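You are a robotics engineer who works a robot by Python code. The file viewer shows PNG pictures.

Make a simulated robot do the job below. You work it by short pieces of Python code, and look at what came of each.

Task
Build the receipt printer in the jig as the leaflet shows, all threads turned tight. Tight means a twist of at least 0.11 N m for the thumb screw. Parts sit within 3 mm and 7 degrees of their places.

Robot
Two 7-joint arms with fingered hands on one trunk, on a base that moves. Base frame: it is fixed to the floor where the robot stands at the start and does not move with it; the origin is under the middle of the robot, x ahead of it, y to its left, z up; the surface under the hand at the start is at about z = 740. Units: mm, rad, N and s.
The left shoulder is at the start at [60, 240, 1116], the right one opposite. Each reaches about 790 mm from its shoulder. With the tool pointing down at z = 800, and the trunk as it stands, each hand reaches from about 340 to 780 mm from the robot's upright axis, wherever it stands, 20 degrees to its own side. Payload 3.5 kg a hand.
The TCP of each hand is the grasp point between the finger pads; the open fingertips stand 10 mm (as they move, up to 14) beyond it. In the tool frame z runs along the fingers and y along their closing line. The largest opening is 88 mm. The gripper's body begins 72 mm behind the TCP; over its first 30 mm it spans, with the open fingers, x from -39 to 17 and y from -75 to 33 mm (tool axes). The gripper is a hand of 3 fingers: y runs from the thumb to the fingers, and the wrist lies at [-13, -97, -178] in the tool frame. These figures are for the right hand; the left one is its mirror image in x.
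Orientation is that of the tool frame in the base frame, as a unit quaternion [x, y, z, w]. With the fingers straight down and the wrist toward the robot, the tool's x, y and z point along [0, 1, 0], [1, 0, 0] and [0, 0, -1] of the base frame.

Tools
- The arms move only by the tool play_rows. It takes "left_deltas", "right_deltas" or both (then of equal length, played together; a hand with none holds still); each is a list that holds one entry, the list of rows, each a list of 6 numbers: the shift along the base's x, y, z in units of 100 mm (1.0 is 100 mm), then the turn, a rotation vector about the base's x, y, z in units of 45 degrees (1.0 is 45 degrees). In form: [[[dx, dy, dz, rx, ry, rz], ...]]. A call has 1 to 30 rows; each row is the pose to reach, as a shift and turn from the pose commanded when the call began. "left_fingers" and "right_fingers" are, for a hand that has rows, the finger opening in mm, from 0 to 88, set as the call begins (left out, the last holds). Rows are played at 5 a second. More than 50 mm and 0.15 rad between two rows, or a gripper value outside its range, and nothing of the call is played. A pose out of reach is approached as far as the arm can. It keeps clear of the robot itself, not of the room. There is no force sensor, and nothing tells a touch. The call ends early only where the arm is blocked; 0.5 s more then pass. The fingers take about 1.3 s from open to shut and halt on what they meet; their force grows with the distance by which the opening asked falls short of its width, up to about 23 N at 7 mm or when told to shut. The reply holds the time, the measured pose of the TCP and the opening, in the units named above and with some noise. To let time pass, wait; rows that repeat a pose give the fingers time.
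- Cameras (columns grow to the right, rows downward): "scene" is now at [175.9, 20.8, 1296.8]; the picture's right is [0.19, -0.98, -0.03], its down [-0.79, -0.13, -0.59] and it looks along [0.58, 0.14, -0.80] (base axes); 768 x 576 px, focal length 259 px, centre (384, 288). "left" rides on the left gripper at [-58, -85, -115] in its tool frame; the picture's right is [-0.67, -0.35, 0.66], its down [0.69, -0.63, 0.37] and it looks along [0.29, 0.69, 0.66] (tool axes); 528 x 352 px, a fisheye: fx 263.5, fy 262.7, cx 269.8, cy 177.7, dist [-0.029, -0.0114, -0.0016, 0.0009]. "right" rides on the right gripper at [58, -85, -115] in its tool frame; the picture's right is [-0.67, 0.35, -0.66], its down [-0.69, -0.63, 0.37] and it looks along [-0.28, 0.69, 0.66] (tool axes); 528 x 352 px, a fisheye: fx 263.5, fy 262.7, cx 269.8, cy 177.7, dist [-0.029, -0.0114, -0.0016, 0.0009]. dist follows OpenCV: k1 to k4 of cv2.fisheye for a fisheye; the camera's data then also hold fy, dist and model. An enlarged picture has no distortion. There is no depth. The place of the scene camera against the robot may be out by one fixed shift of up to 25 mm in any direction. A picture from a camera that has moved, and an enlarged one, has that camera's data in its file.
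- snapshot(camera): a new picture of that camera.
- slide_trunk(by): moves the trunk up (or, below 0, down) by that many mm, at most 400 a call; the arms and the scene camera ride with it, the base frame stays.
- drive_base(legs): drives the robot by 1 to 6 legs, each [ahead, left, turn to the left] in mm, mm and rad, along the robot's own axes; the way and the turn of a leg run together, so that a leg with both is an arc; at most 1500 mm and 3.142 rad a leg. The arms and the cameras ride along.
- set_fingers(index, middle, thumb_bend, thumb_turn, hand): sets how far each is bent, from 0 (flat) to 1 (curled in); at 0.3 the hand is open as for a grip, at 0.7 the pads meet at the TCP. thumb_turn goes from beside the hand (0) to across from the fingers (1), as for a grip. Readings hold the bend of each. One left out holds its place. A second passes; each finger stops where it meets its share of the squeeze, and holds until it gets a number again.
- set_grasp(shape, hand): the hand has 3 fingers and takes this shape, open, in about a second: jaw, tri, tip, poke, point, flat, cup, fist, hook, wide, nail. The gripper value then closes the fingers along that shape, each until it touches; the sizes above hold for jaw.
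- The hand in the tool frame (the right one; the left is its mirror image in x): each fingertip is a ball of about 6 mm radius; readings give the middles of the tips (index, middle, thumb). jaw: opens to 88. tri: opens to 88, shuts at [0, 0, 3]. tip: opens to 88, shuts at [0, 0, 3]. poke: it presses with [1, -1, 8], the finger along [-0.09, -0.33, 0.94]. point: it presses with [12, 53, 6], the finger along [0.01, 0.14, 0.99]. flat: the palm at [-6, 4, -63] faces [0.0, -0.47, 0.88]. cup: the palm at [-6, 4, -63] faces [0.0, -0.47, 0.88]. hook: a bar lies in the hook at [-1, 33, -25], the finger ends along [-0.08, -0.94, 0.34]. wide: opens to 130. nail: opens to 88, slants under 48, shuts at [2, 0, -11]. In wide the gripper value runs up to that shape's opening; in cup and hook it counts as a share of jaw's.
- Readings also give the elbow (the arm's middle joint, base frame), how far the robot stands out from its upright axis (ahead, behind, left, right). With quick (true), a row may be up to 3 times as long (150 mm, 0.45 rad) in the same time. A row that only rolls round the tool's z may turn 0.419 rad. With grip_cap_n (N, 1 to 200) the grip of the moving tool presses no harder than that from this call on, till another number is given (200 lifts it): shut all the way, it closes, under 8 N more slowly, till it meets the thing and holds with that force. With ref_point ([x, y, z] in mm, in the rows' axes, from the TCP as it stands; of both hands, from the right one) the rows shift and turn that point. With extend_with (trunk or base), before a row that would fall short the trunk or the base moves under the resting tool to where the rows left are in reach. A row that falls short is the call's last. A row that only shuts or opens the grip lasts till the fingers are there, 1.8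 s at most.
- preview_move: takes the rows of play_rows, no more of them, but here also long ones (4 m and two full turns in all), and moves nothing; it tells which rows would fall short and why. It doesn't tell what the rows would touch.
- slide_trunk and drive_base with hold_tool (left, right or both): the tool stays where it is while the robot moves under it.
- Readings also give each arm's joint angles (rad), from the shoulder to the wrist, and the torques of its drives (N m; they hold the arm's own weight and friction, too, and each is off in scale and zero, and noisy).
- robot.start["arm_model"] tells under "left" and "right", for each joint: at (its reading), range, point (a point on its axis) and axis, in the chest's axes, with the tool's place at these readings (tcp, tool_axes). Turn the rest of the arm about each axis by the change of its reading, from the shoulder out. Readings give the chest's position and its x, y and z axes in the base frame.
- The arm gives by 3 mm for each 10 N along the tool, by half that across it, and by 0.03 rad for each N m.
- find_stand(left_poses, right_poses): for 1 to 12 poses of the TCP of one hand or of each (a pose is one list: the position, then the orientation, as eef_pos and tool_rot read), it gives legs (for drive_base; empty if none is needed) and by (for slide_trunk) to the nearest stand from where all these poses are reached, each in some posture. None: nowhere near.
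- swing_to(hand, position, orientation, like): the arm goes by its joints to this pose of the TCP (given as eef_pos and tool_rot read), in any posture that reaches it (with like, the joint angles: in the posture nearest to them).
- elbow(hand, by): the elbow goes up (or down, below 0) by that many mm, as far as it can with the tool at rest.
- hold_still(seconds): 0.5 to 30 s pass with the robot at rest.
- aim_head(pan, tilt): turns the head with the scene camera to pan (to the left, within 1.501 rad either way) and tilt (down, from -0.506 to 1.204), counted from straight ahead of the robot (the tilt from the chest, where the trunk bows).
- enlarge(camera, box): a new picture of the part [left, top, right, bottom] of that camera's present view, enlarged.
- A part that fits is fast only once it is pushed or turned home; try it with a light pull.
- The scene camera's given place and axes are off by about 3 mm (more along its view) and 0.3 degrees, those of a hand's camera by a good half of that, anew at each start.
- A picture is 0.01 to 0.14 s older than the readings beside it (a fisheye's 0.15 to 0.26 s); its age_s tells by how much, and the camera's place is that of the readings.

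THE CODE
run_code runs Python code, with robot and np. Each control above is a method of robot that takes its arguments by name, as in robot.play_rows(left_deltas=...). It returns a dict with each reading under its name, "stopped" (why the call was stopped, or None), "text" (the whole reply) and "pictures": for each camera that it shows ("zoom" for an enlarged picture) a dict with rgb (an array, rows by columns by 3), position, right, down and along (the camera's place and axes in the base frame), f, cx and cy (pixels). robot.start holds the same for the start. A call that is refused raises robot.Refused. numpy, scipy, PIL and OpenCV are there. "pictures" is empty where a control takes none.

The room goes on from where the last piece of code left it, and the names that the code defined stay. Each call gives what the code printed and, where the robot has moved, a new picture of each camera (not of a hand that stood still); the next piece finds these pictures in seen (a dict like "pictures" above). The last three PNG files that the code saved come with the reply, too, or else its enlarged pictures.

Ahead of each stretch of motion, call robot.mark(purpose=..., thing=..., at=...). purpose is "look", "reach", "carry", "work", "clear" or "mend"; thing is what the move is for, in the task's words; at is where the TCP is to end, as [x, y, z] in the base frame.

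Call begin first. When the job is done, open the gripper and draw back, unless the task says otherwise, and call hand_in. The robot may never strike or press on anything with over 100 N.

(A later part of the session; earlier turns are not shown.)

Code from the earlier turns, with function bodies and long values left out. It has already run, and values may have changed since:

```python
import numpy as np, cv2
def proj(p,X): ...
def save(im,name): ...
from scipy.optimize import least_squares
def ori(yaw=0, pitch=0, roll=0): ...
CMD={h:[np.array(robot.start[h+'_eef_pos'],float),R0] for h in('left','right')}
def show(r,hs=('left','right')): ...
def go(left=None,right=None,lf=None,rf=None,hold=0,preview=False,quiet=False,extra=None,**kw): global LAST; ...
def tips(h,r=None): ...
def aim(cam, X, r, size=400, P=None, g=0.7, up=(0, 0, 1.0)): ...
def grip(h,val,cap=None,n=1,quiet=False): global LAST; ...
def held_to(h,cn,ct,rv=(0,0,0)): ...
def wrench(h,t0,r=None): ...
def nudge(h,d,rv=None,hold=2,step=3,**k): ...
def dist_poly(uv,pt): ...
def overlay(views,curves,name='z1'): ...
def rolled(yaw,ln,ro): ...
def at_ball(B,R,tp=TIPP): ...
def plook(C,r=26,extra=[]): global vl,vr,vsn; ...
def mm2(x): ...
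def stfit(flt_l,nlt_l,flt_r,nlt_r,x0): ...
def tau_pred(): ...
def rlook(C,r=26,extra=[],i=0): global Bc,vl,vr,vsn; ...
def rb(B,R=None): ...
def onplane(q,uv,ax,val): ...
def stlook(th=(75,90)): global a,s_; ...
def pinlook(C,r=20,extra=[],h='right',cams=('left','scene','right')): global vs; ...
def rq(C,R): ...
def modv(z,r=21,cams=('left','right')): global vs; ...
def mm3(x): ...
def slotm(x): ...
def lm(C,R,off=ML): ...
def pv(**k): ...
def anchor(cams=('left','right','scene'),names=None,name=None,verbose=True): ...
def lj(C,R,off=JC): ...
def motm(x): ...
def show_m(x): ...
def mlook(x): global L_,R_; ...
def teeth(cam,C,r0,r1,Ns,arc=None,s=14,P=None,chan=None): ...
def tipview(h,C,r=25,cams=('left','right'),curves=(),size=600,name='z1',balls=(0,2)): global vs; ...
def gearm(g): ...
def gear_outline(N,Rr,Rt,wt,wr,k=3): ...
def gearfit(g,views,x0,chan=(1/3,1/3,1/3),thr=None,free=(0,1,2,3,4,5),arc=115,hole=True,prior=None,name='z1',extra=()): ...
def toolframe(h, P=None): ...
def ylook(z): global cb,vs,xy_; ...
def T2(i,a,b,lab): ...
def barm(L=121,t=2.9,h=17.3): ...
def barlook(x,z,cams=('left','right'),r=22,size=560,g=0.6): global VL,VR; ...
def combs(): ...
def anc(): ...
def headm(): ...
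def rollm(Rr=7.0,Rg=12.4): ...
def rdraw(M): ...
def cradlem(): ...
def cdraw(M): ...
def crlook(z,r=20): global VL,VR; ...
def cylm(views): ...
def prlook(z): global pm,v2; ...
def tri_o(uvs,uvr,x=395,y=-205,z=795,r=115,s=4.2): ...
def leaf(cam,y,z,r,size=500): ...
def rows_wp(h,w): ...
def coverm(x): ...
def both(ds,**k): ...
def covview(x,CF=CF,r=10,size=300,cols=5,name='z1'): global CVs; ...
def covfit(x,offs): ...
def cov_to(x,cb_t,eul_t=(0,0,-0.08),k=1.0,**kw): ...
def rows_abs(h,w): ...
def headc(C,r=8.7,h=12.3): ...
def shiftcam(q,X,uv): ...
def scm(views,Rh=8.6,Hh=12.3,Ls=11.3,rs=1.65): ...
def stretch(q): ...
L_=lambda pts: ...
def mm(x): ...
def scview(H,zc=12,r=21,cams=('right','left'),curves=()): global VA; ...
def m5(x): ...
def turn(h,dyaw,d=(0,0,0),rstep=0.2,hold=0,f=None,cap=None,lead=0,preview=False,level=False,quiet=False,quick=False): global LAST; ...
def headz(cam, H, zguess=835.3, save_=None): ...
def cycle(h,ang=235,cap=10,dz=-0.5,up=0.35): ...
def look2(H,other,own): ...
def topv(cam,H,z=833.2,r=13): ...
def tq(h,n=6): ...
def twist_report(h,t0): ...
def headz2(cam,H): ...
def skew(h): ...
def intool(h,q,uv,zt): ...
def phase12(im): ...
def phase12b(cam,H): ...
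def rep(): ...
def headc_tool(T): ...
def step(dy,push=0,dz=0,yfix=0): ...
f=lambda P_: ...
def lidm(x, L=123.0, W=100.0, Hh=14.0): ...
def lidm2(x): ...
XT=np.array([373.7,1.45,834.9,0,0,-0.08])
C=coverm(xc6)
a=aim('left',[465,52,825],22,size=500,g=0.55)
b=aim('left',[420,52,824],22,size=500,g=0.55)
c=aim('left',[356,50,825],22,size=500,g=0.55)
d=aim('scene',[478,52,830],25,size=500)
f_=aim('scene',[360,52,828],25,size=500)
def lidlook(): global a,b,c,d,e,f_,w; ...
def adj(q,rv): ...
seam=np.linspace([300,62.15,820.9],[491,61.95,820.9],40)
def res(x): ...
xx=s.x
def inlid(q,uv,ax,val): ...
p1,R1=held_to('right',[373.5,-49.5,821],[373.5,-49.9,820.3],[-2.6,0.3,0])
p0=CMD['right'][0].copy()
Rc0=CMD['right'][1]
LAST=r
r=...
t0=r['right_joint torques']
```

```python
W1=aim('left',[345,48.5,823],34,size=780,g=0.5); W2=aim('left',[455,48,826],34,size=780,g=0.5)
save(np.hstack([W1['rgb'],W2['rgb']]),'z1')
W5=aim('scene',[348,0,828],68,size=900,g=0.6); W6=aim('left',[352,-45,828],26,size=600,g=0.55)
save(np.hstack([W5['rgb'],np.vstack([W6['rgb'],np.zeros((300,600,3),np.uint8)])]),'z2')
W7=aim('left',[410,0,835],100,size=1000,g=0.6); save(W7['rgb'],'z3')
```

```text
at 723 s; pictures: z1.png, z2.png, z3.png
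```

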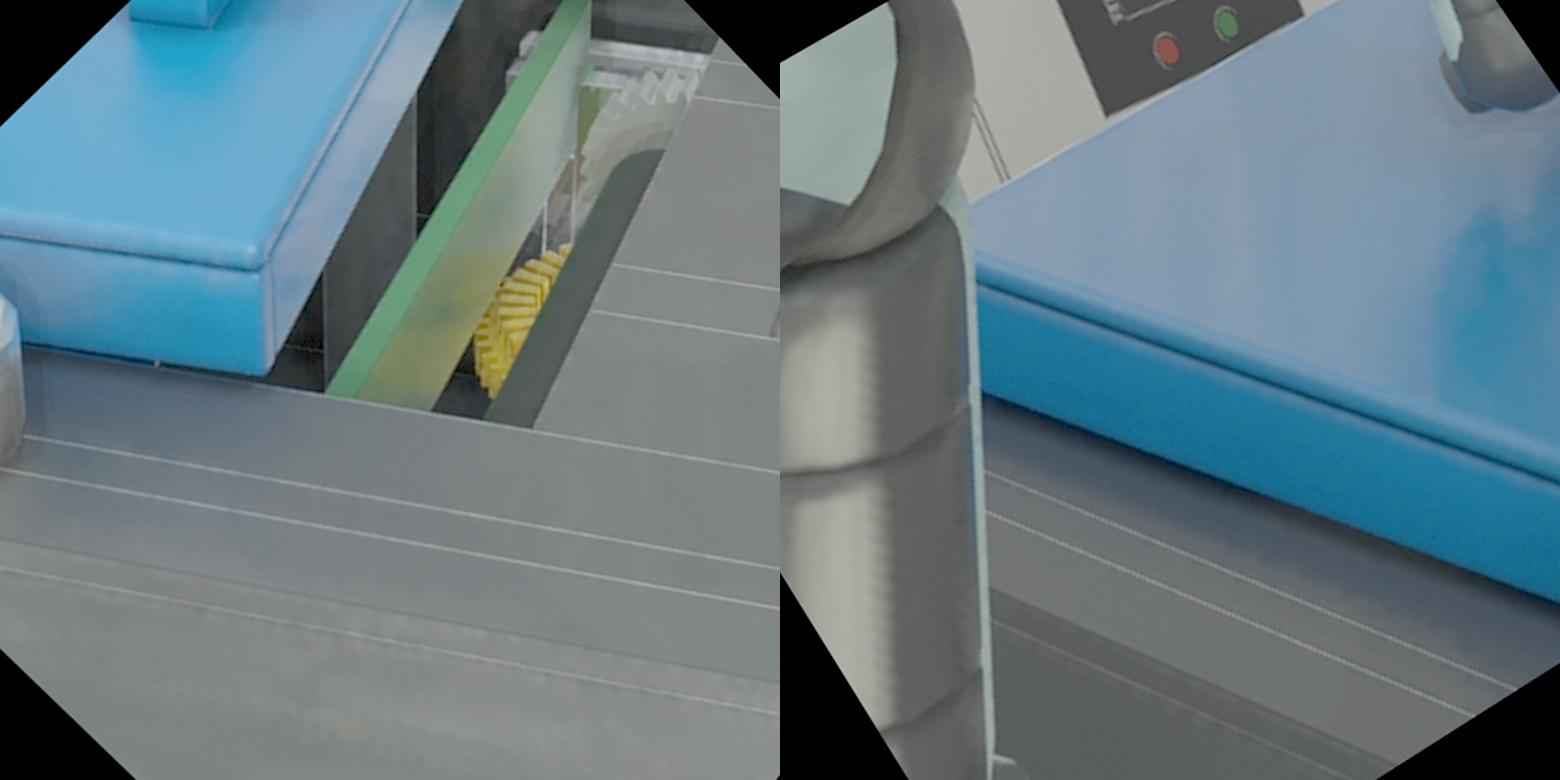

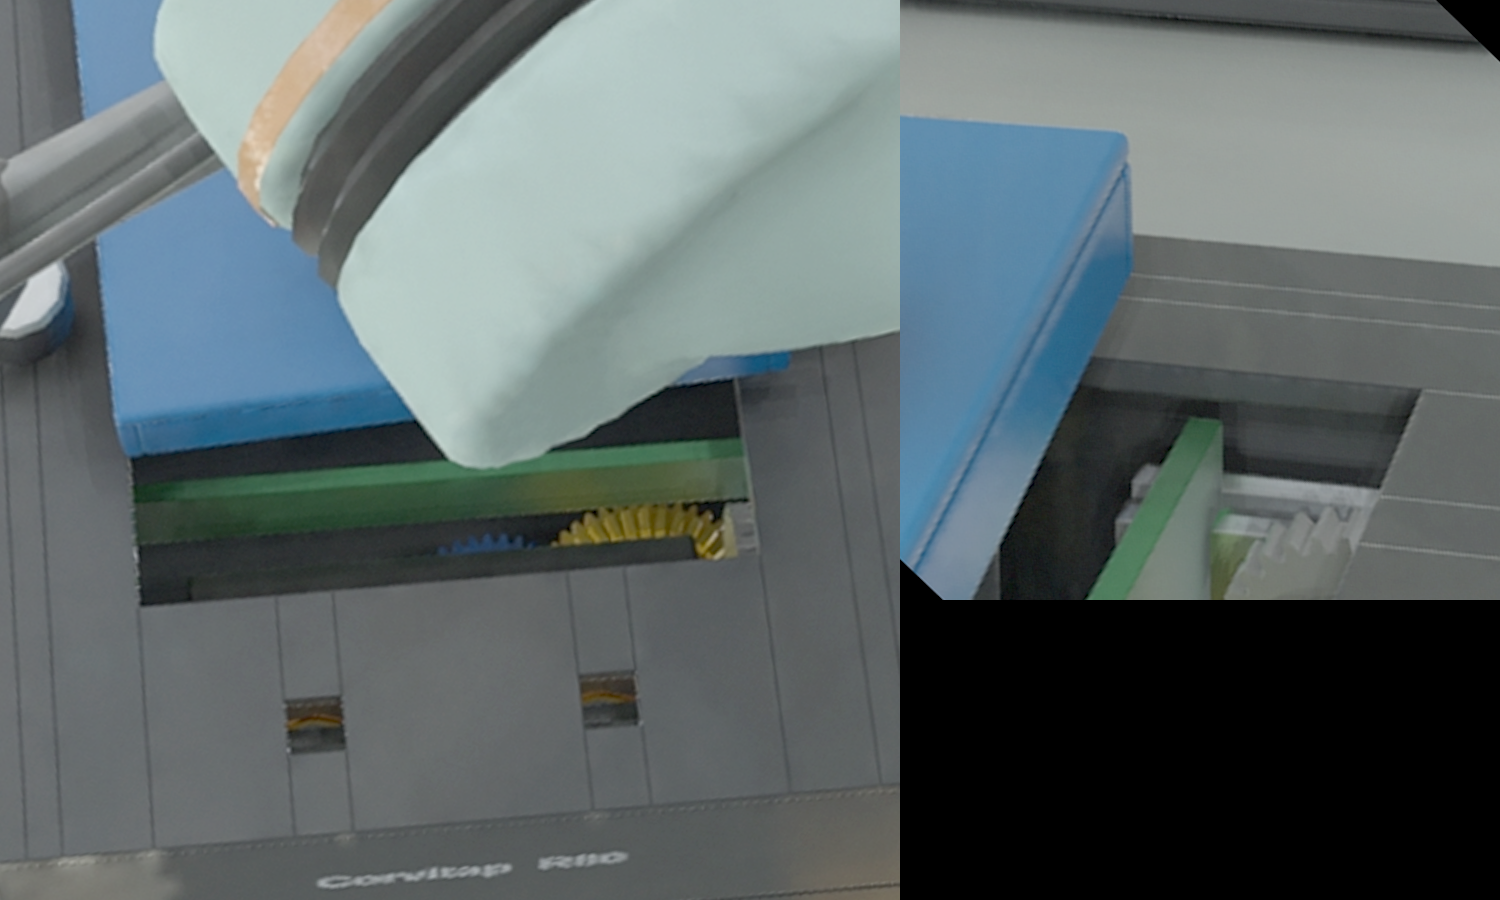

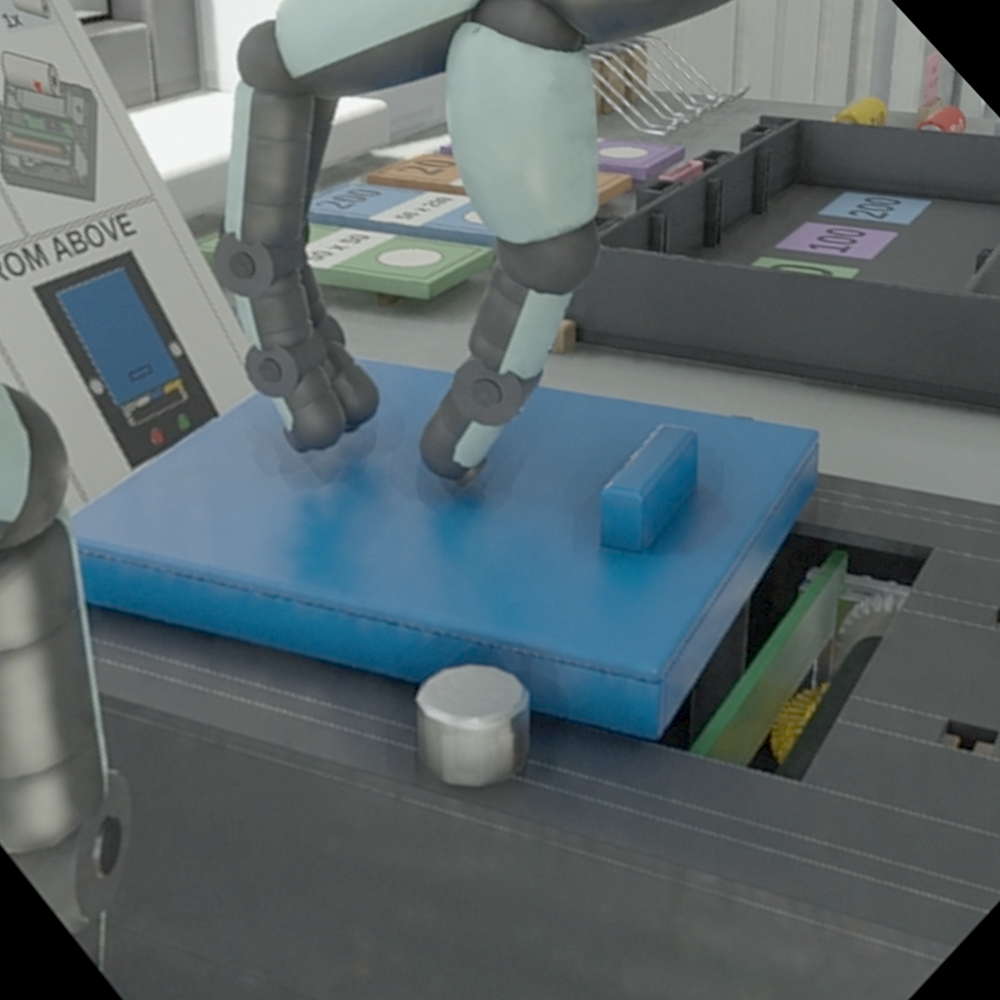

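```python
def lidfit(Dfun,x0,ncam=2):
    def res(x):
        M=lidm(x[:6],124.26,102.5,14.); M.update({'c'+k:v for k,v in C.items()}); M['seam']=seam
        r=[]
        for q,n,pts,w_ in Dfun(x[6:9],x[9:12],x[12:15]):
            uv=proj(q,np.asarray(M[n],float))
            for p_ in pts: r+=list(w_*(uv-p_)) if uv.ndim==1 else [w_*dist_poly(uv,np.array(p_,float))]
        return np.r_[np.array(r)/2,x[6:]/0.6]
    s=least_squares(res,np.r_[x0,np.zeros(9)],loss='soft_l1'); x=s.x; print(x.round(2)); print((s.fun*2).round(0))
    ML=lidm(x[:6],124.26,102.5,14.)
    print({k:ML[k].round(1).tolist() for k in ('FLb','FRb','BLb','BRb')},'centre',ML['cb'].round(1)); return x
def D5(a1,a2,a3):
    A1,A2,A6,A7=[adj(v,a1) for v in(W1,W2,W6,W7)]; S5,Sd,Sf=[adj(v,a2) for v in (W5,d,f_)]
    return [(A1,'cwFL',[(532,428)],1),(A1,'cwL',[(30,346)],1),(A1,'seam',[(25,436),(778,567)],1),(A1,'FLb',[(268,377)],.5),(A1,'Lb',[(25,343)],1),(A1,'hFLb',[(210,29)],.3),
       (A2,'seam',[(207,471),(735,688)],1),(A2,'Lb',[(202,392),(778,603)],1),(A6,'cwFR',[(520,390)],.7),(A6,'FRb',[(231,271)],.5),(A6,'Rt',[(5,116)],.5),(A7,'Rt',[(400,364),(700,414)],1),(A7,'Bt',[(100,512),(250,396)],1),
       (S5,'cwFL',[(140,605)],1),(S5,'cwFR',[(759,555)],1),(S5,'FLb',[(121,458)],1),(S5,'FRb',[(789,370)],1),(Sd,'cBLt',[(20,171)],1),
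       (Sd,'Bt',[(240,222),(495,227)],1),(Sd,'Lt',[(229,250),(215,495)],1),(Sf,'Lt',[(293,5),(270,270)],.5),(Sf,'Fb',[(300,336),(495,348)],.5)]
x5=lidfit(D5,[374,-1,838,-2,0,2])
```

```text
[375.2   -0.98 837.78  -1.9    0.28   1.76   0.13   0.13  -0.54   0.05   0.01  -0.14   0.     0.     0.  ]
[ 2.  2. -1. -0.  2.  0.  0. -1. -0. -0. -1. -0.  2.  1. -1. -3.  1.  1.  0.  1. -2. 16.  1. -1.  2.  0. -1.  4. -1.  2.  2. -0. -0.  1. -0. -1.  1.  1.  2. -0. -1.  0.  0. -2.  0.  0. -0.  0.  0.
  0.]
{'FLb': [353.6, 49.1, 822.2], 'FRb': [356.7, -53.3, 825.6], 'BLb': [477.8, 52.9, 821.6], 'BRb': [480.9, -49.4, 825.0]} centre [417.3  -0.2 823.6]
at 723 s; pictures: none, as the robot has not moved
```

```python
robot.mark(purpose='mend',thing='lid',at=[415,-60.5,835.8])
r=go(right=[((426,-15,856),ori(0)),((415,-66.5,856),ori(0)),((415,-66.5,835.8),ori(0))],step=16,blend=5,hold=1)
t0=r['right_joint torques']
def lidlook2():
    global W1,W2,W6,W7
    W1=aim('left',[345,48.5,823],34,size=520,g=0.5); W2=aim('left',[455,48,826],34,size=520,g=0.5); W6=aim('left',[352,-45,828],26,size=520,g=0.55)
    save(np.hstack([W1['rgb'],W2['rgb'],W6['rgb']]),'z1')
W8=aim('right',[415,-55,830],45,size=760,g=0.55); W9=aim('scene',[410,0,830],110,size=760)
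save(np.hstack([W8['rgb'],W9['rgb']]),'z2')
print(tips('right') if callable(tips) else None)
```

```text
right t 725.2 pos [414.4 -65.  835.9] err [-0.6  1.5  0.1] rot err [-0.02  0.04 -0.11] open 15.8 tips [[4.5, 13.6, 3.9], [-9.0, 14.1, 3.8], [1.4, -14.8, 2.3]]
[[428.26050848 -60.17980148 833.64789191]
 [429.02452257 -73.66775383 833.61015654]
 [399.93367863 -63.84141652 831.94105693]]
at 725 s; pictures: scene, right, z2.png
```

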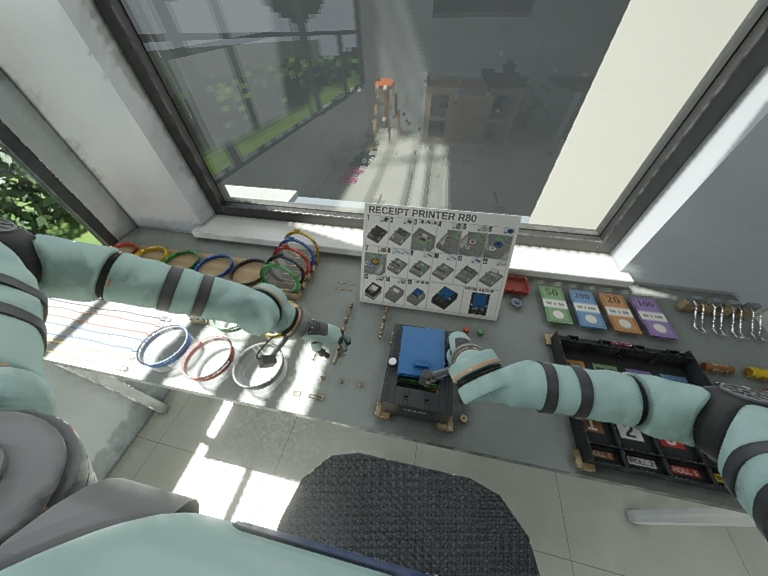

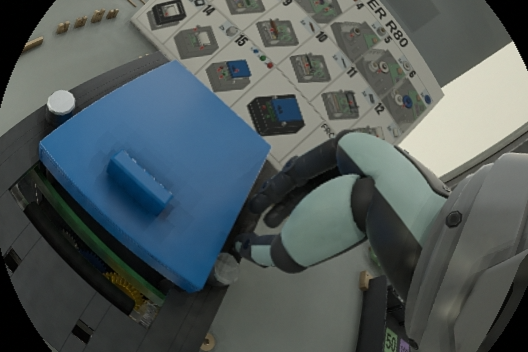

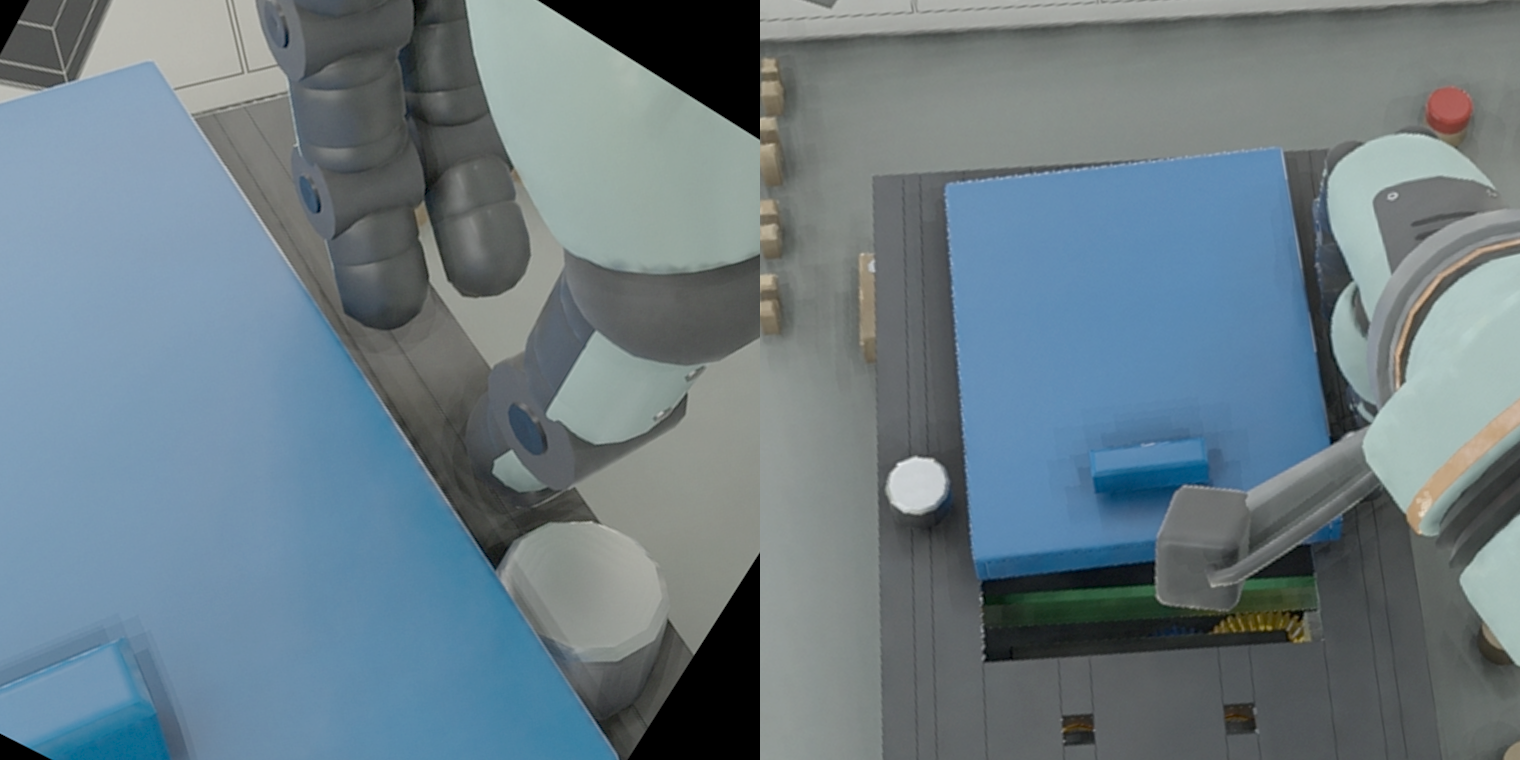

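```python
r=nudge('right',[0,5.0,0],step=1.7,hold=2); print(wrench('right',t0))
lidlook2()
W9=aim('scene',[410,0,830],110,size=760); overlay([W9],[(c_,(255,255,0)) for c_ in lidm(XT,124.26,102.5,14.)['curves']],'z2')
```

```text
right t 726.2 pos [414.2 -60.9 836.5] err [-0.8  0.6  0.7] rot err [-0.1   0.28 -0.11] open 15.8 tips [[4.5, 13.6, 3.9], [-9.0, 14.1, 3.8], [1.4, -14.8, 2.3]]
   torques [10.23, 3.04, 5.79, 2.75, -0.5, 0.14, -0.22]
(array([ 0.74,  5.37, -1.54, -0.94, -0.07, -0.74]), array([ 0.6,  0.4, -0.6]))
at 726 s; pictures: scene, right, z1.png, z2.png
```

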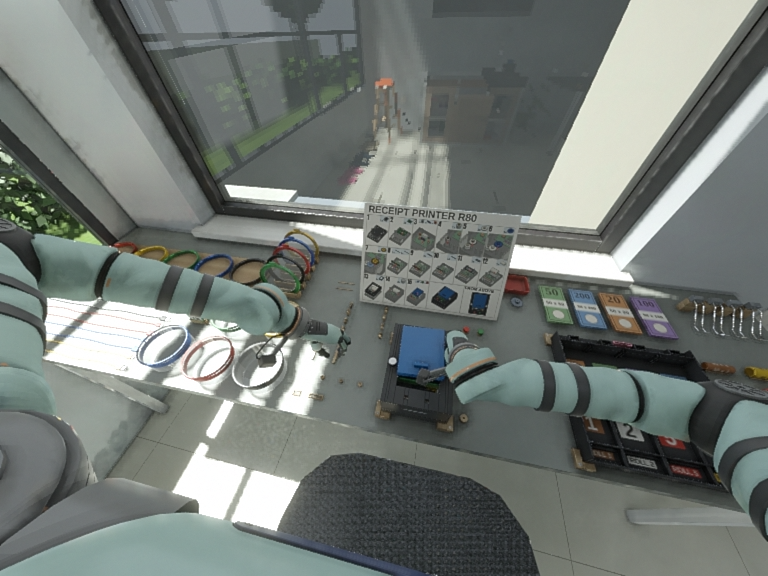

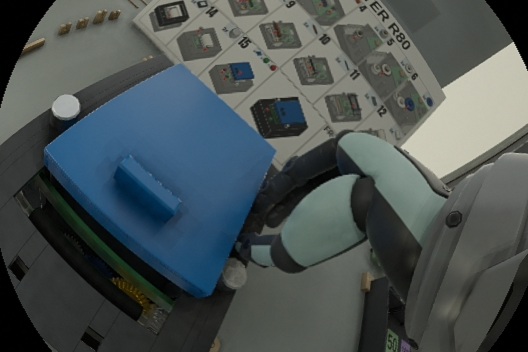

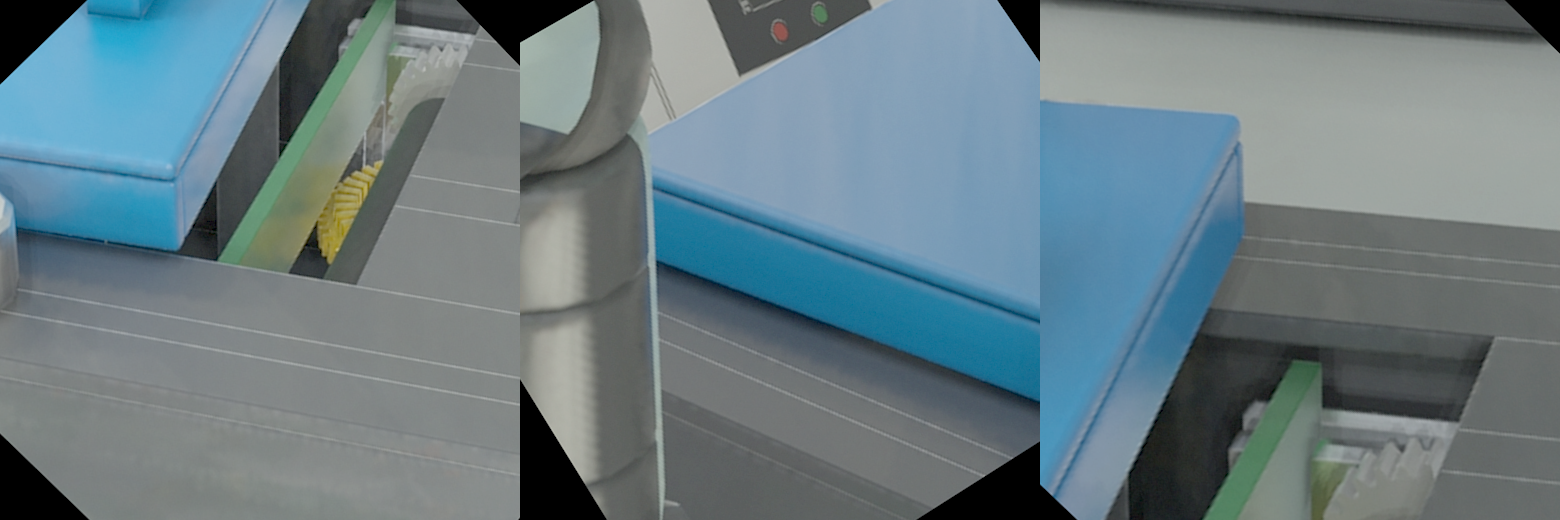

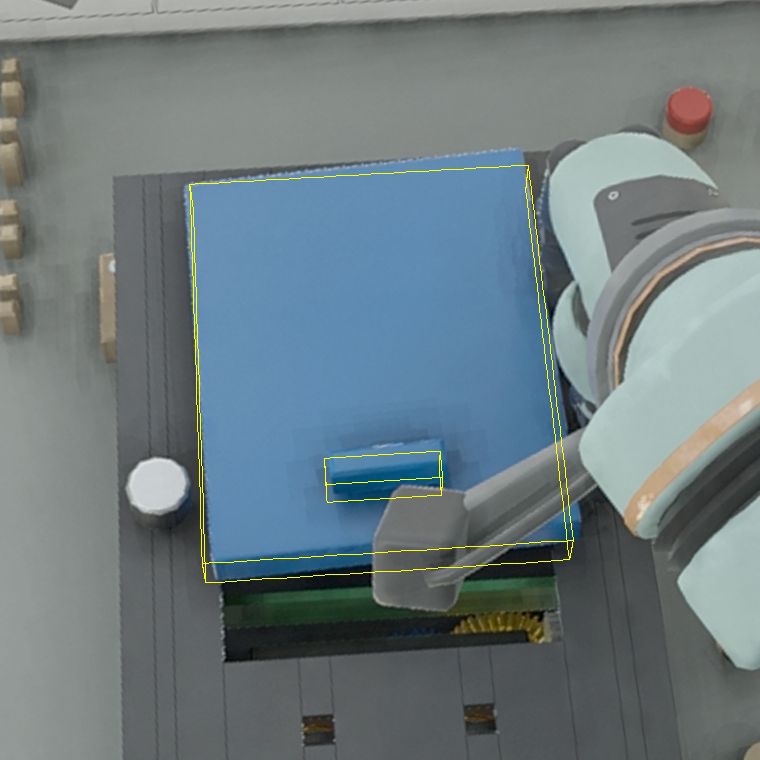

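```python
t0=LAST['right_joint torques']
r=nudge('right',[0,2.5,-0.3],step=1.3,hold=2); print(wrench('right',t0))
lidlook2()
LT=[(c_,(255,255,0)) for c_ in lidm(XT,124.26,102.5,14.)['curves']]
W9=aim('scene',[410,0,830],110,size=760); overlay([W9],LT,'z2')
```

```text
right t 727.2 pos [413.3 -58.1 836.8] err [-1.7  0.9  1.3] rot err [-0.09  0.11 -0.19] open 17.1 tips [[4.9, 13.8, 3.3], [-9.0, 14.1, 3.8], [1.4, -14.8, 2.3]]
   torques [10.04, 1.37, 5.71, 2.47, -0.46, 0.12, -0.21]
(array([-0.66, -6.05,  1.83,  1.  ,  0.06,  0.75]), array([-0.4, -0.8,  0.8]))
at 727 s; pictures: scene, z1.png, z2.png
```

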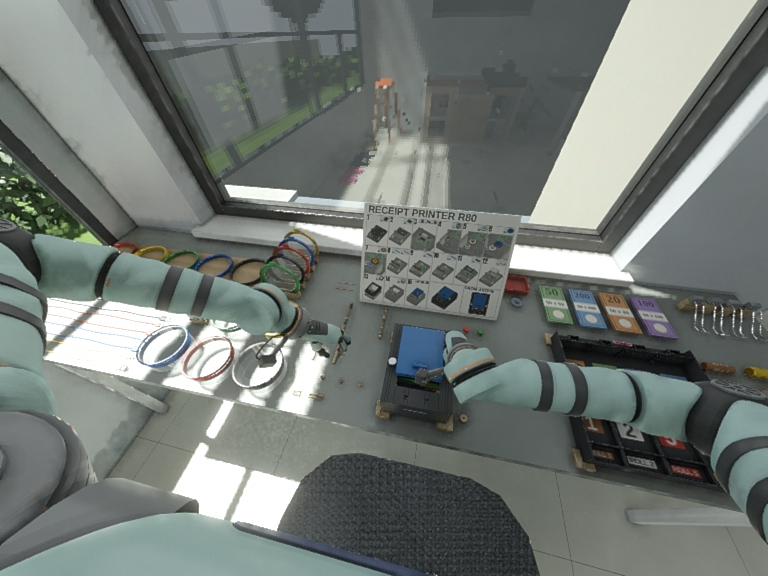

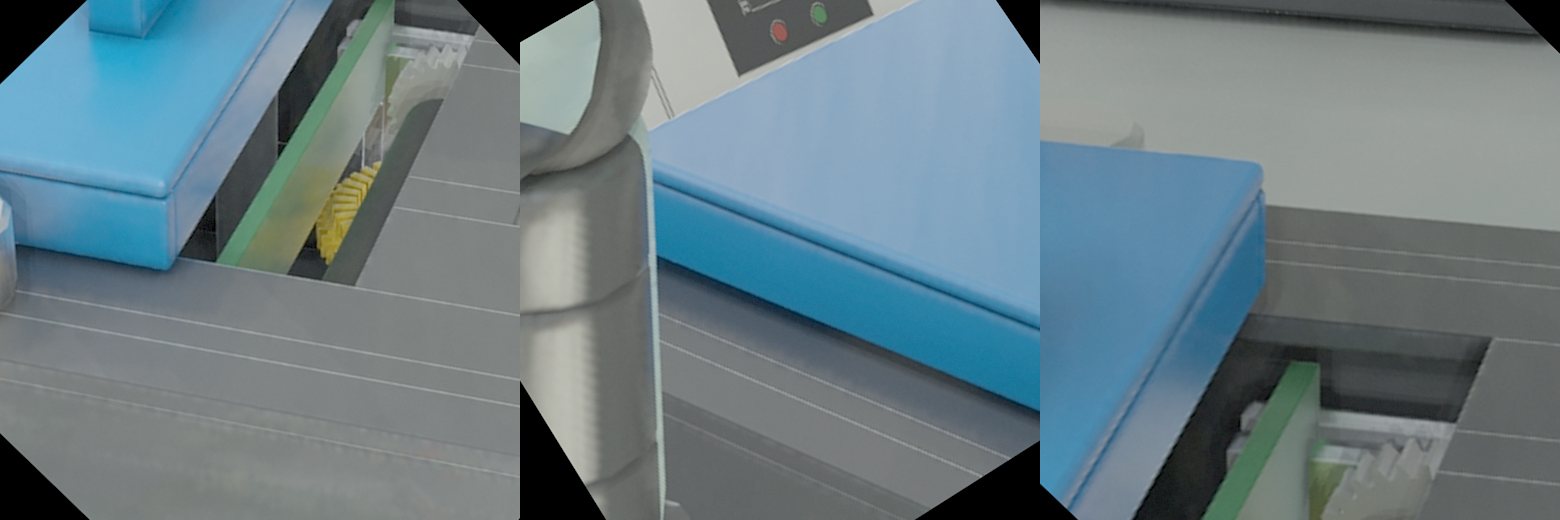

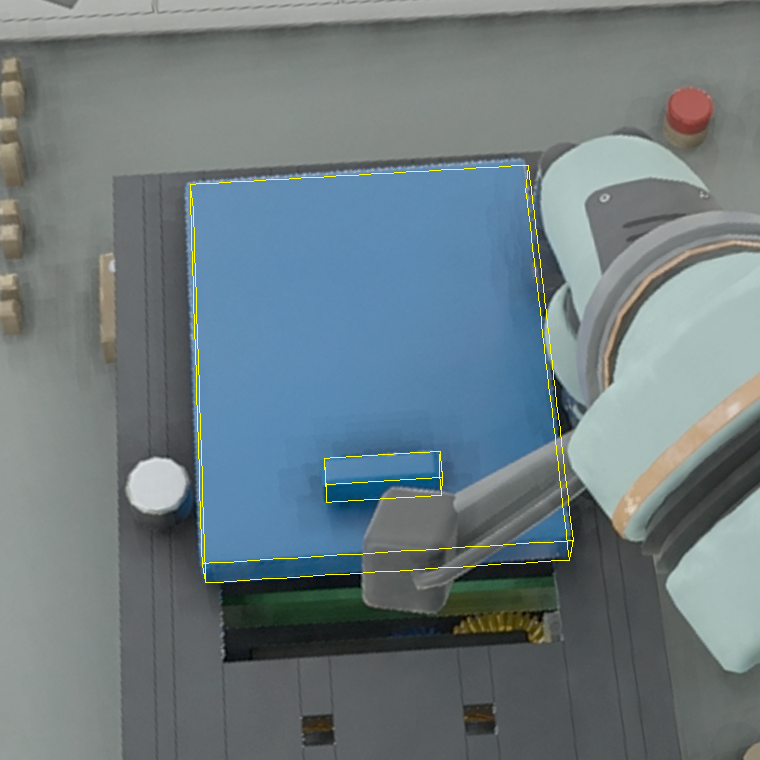

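```python
robot.mark(purpose='work',thing='lid',at=[430,3,842])
r=go(right=[((415,-64,837),ori(0)),((416,-64,857),ori(0)),((430,2,857),ori(0)),((430,2.5,851),ori(0))],step=16,blend=4,hold=1)
t0=r['right_joint torques']
lidlook(); A0=[v['rgb'] for v in (a,b,c)]
r=nudge('right',[0,0,-10],step=2.5,hold=2); print(wrench('right',t0))
lidlook()
save(np.vstack([np.hstack(A0),np.hstack([v['rgb'] for v in (a,b,c)])]),'z3')
```

```text
right t 729.0 pos [430.6   4.2 852.9] err [0.6 1.7 1.9] rot err [-0.1   0.12 -0.11] open 17.3 tips [[4.9, 13.8, 3.3], [-9.0, 14.1, 3.8], [1.4, -14.8, 2.3]]
right t 730.7 pos [426.9   4.7 847.4] err [-3.1  2.2  6.4] rot err [ 0.22  0.28 -0.09] open 15.0 tips [[4.9, 13.8, 3.3], [-9.0, 14.1, 3.8], [0.1, -13.2, 2.7]]
   torques [5.51, 3.03, 0.64, -1.34, 1.07, 0.45, -0.34]
(array([-3.03, -2.14, 18.1 ,  0.58, -0.04,  0.47]), array([-2.7,  0.9, 17.7]))
at 731 s; pictures: scene, right, z2.png, z1.png, z3.png
```

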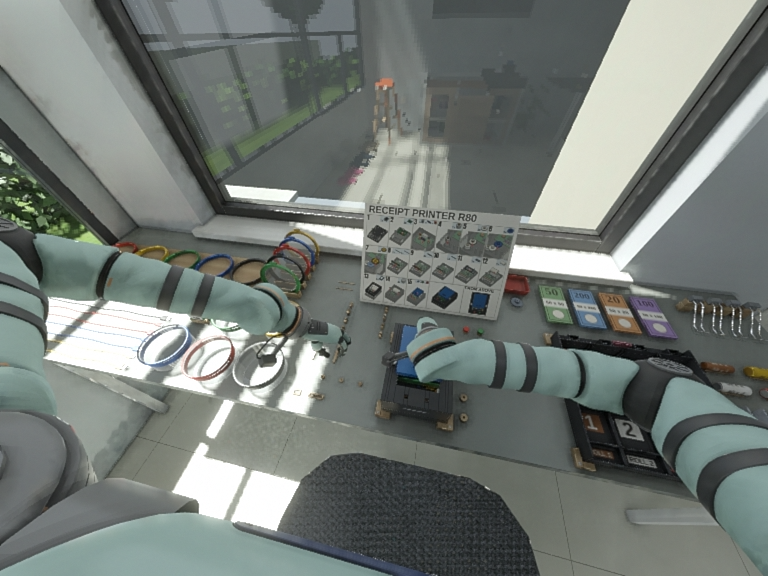

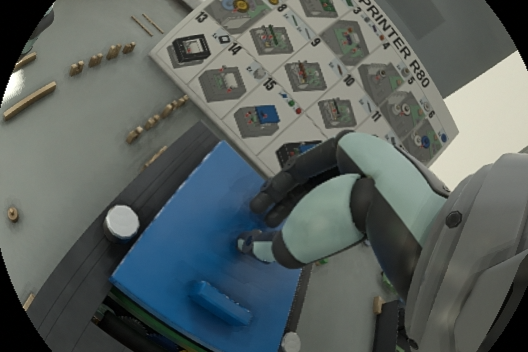

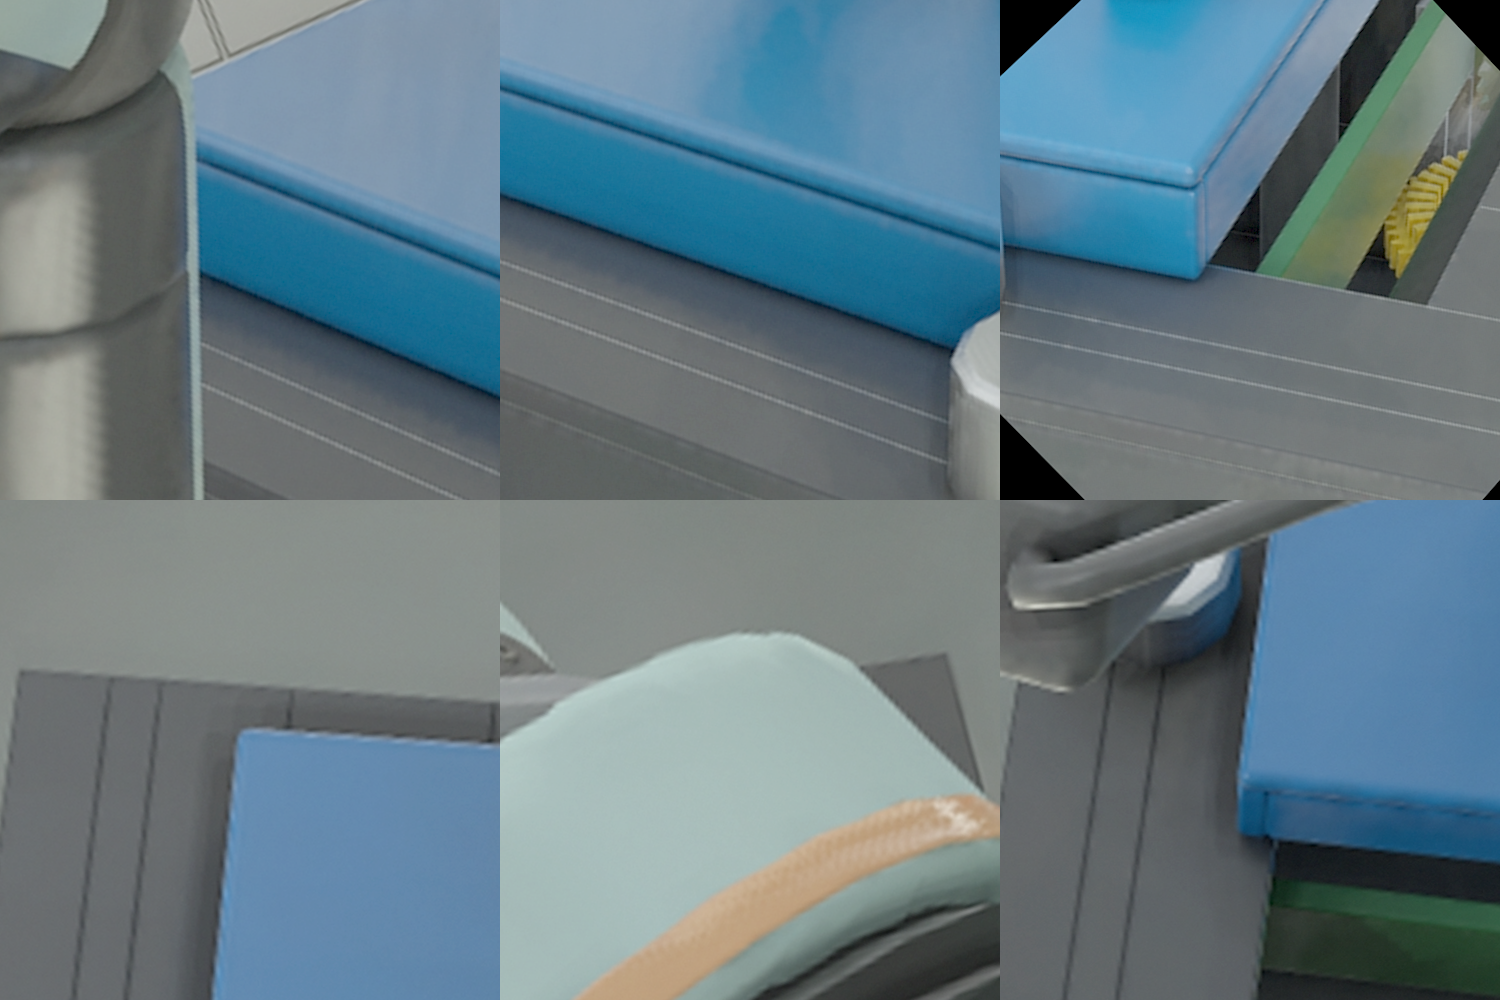

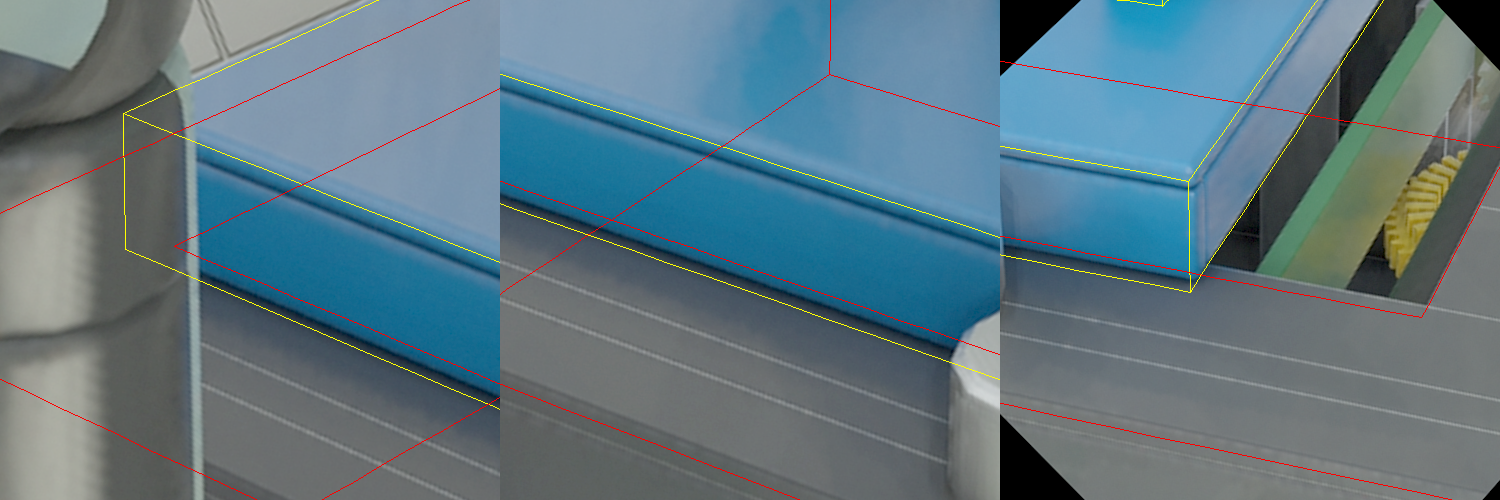

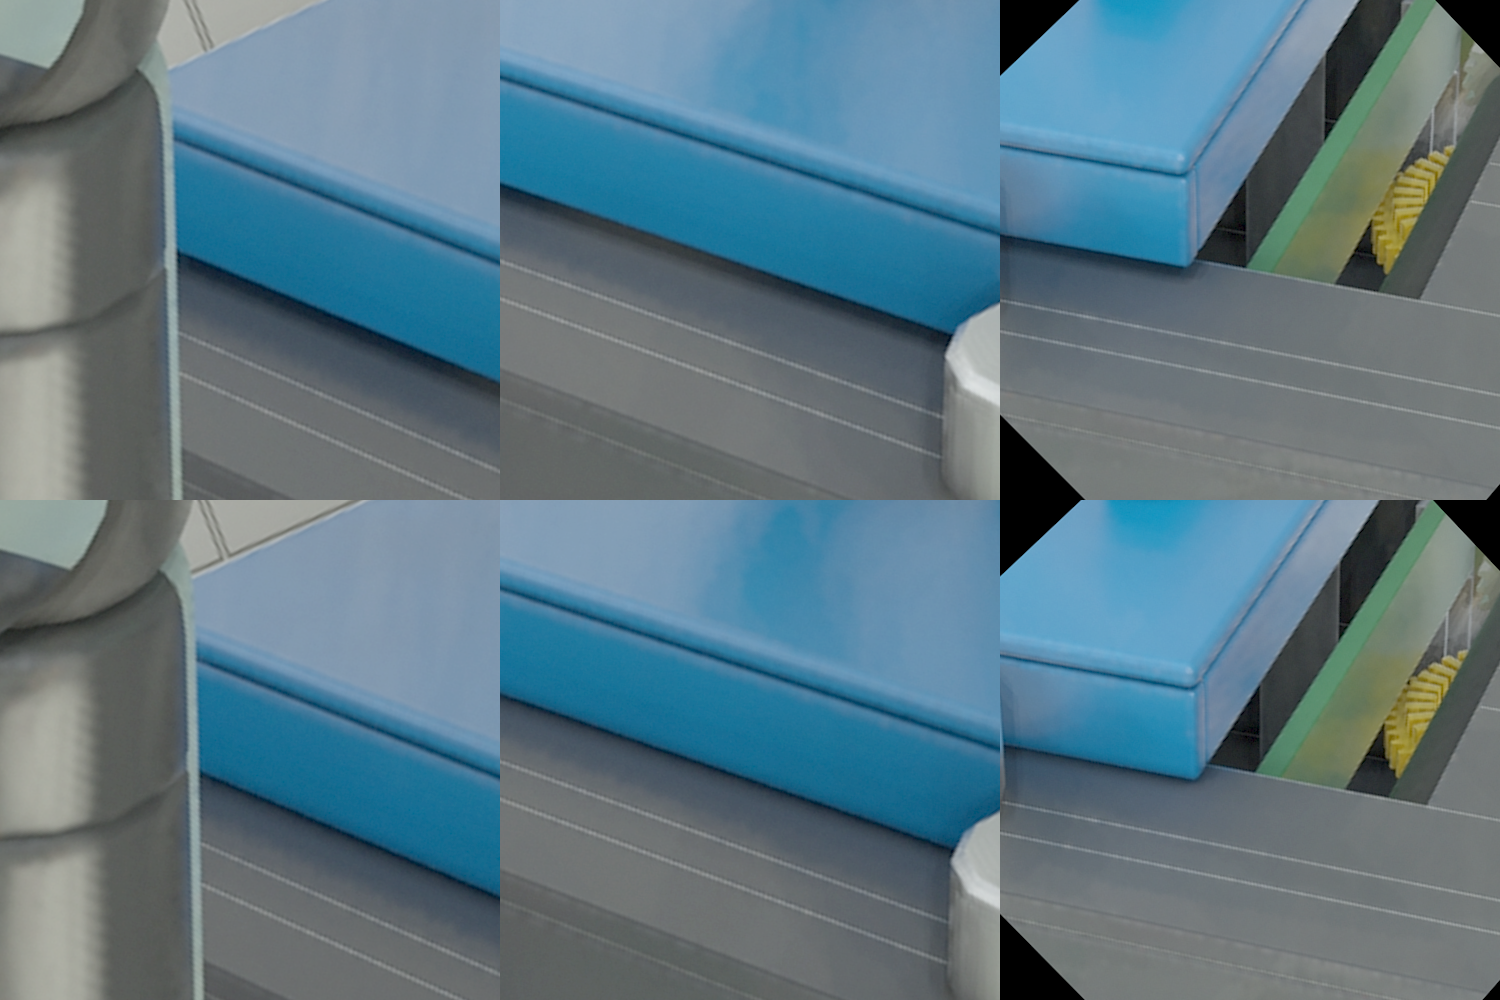

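```python
def leaf(y,z): return np.array([602.5+0.57*(z-740),y,z])
L1=aim('right',leaf(25,790),75,size=760,g=0.8); L2=aim('left',leaf(-60,790),75,size=760,g=0.8)
save(np.hstack([L1['rgb'],L2['rgb']]),'z1')
B1=aim('scene',[550,-138,752],40,size=760); save(B1['rgb'],'z2')
L3=aim('scene',leaf(0,850),225,size=1400,g=0.9); save(L3['rgb'][300:1100],'z3')
```

```text
at 731 s; pictures: z1.png, z2.png, z3.png
```

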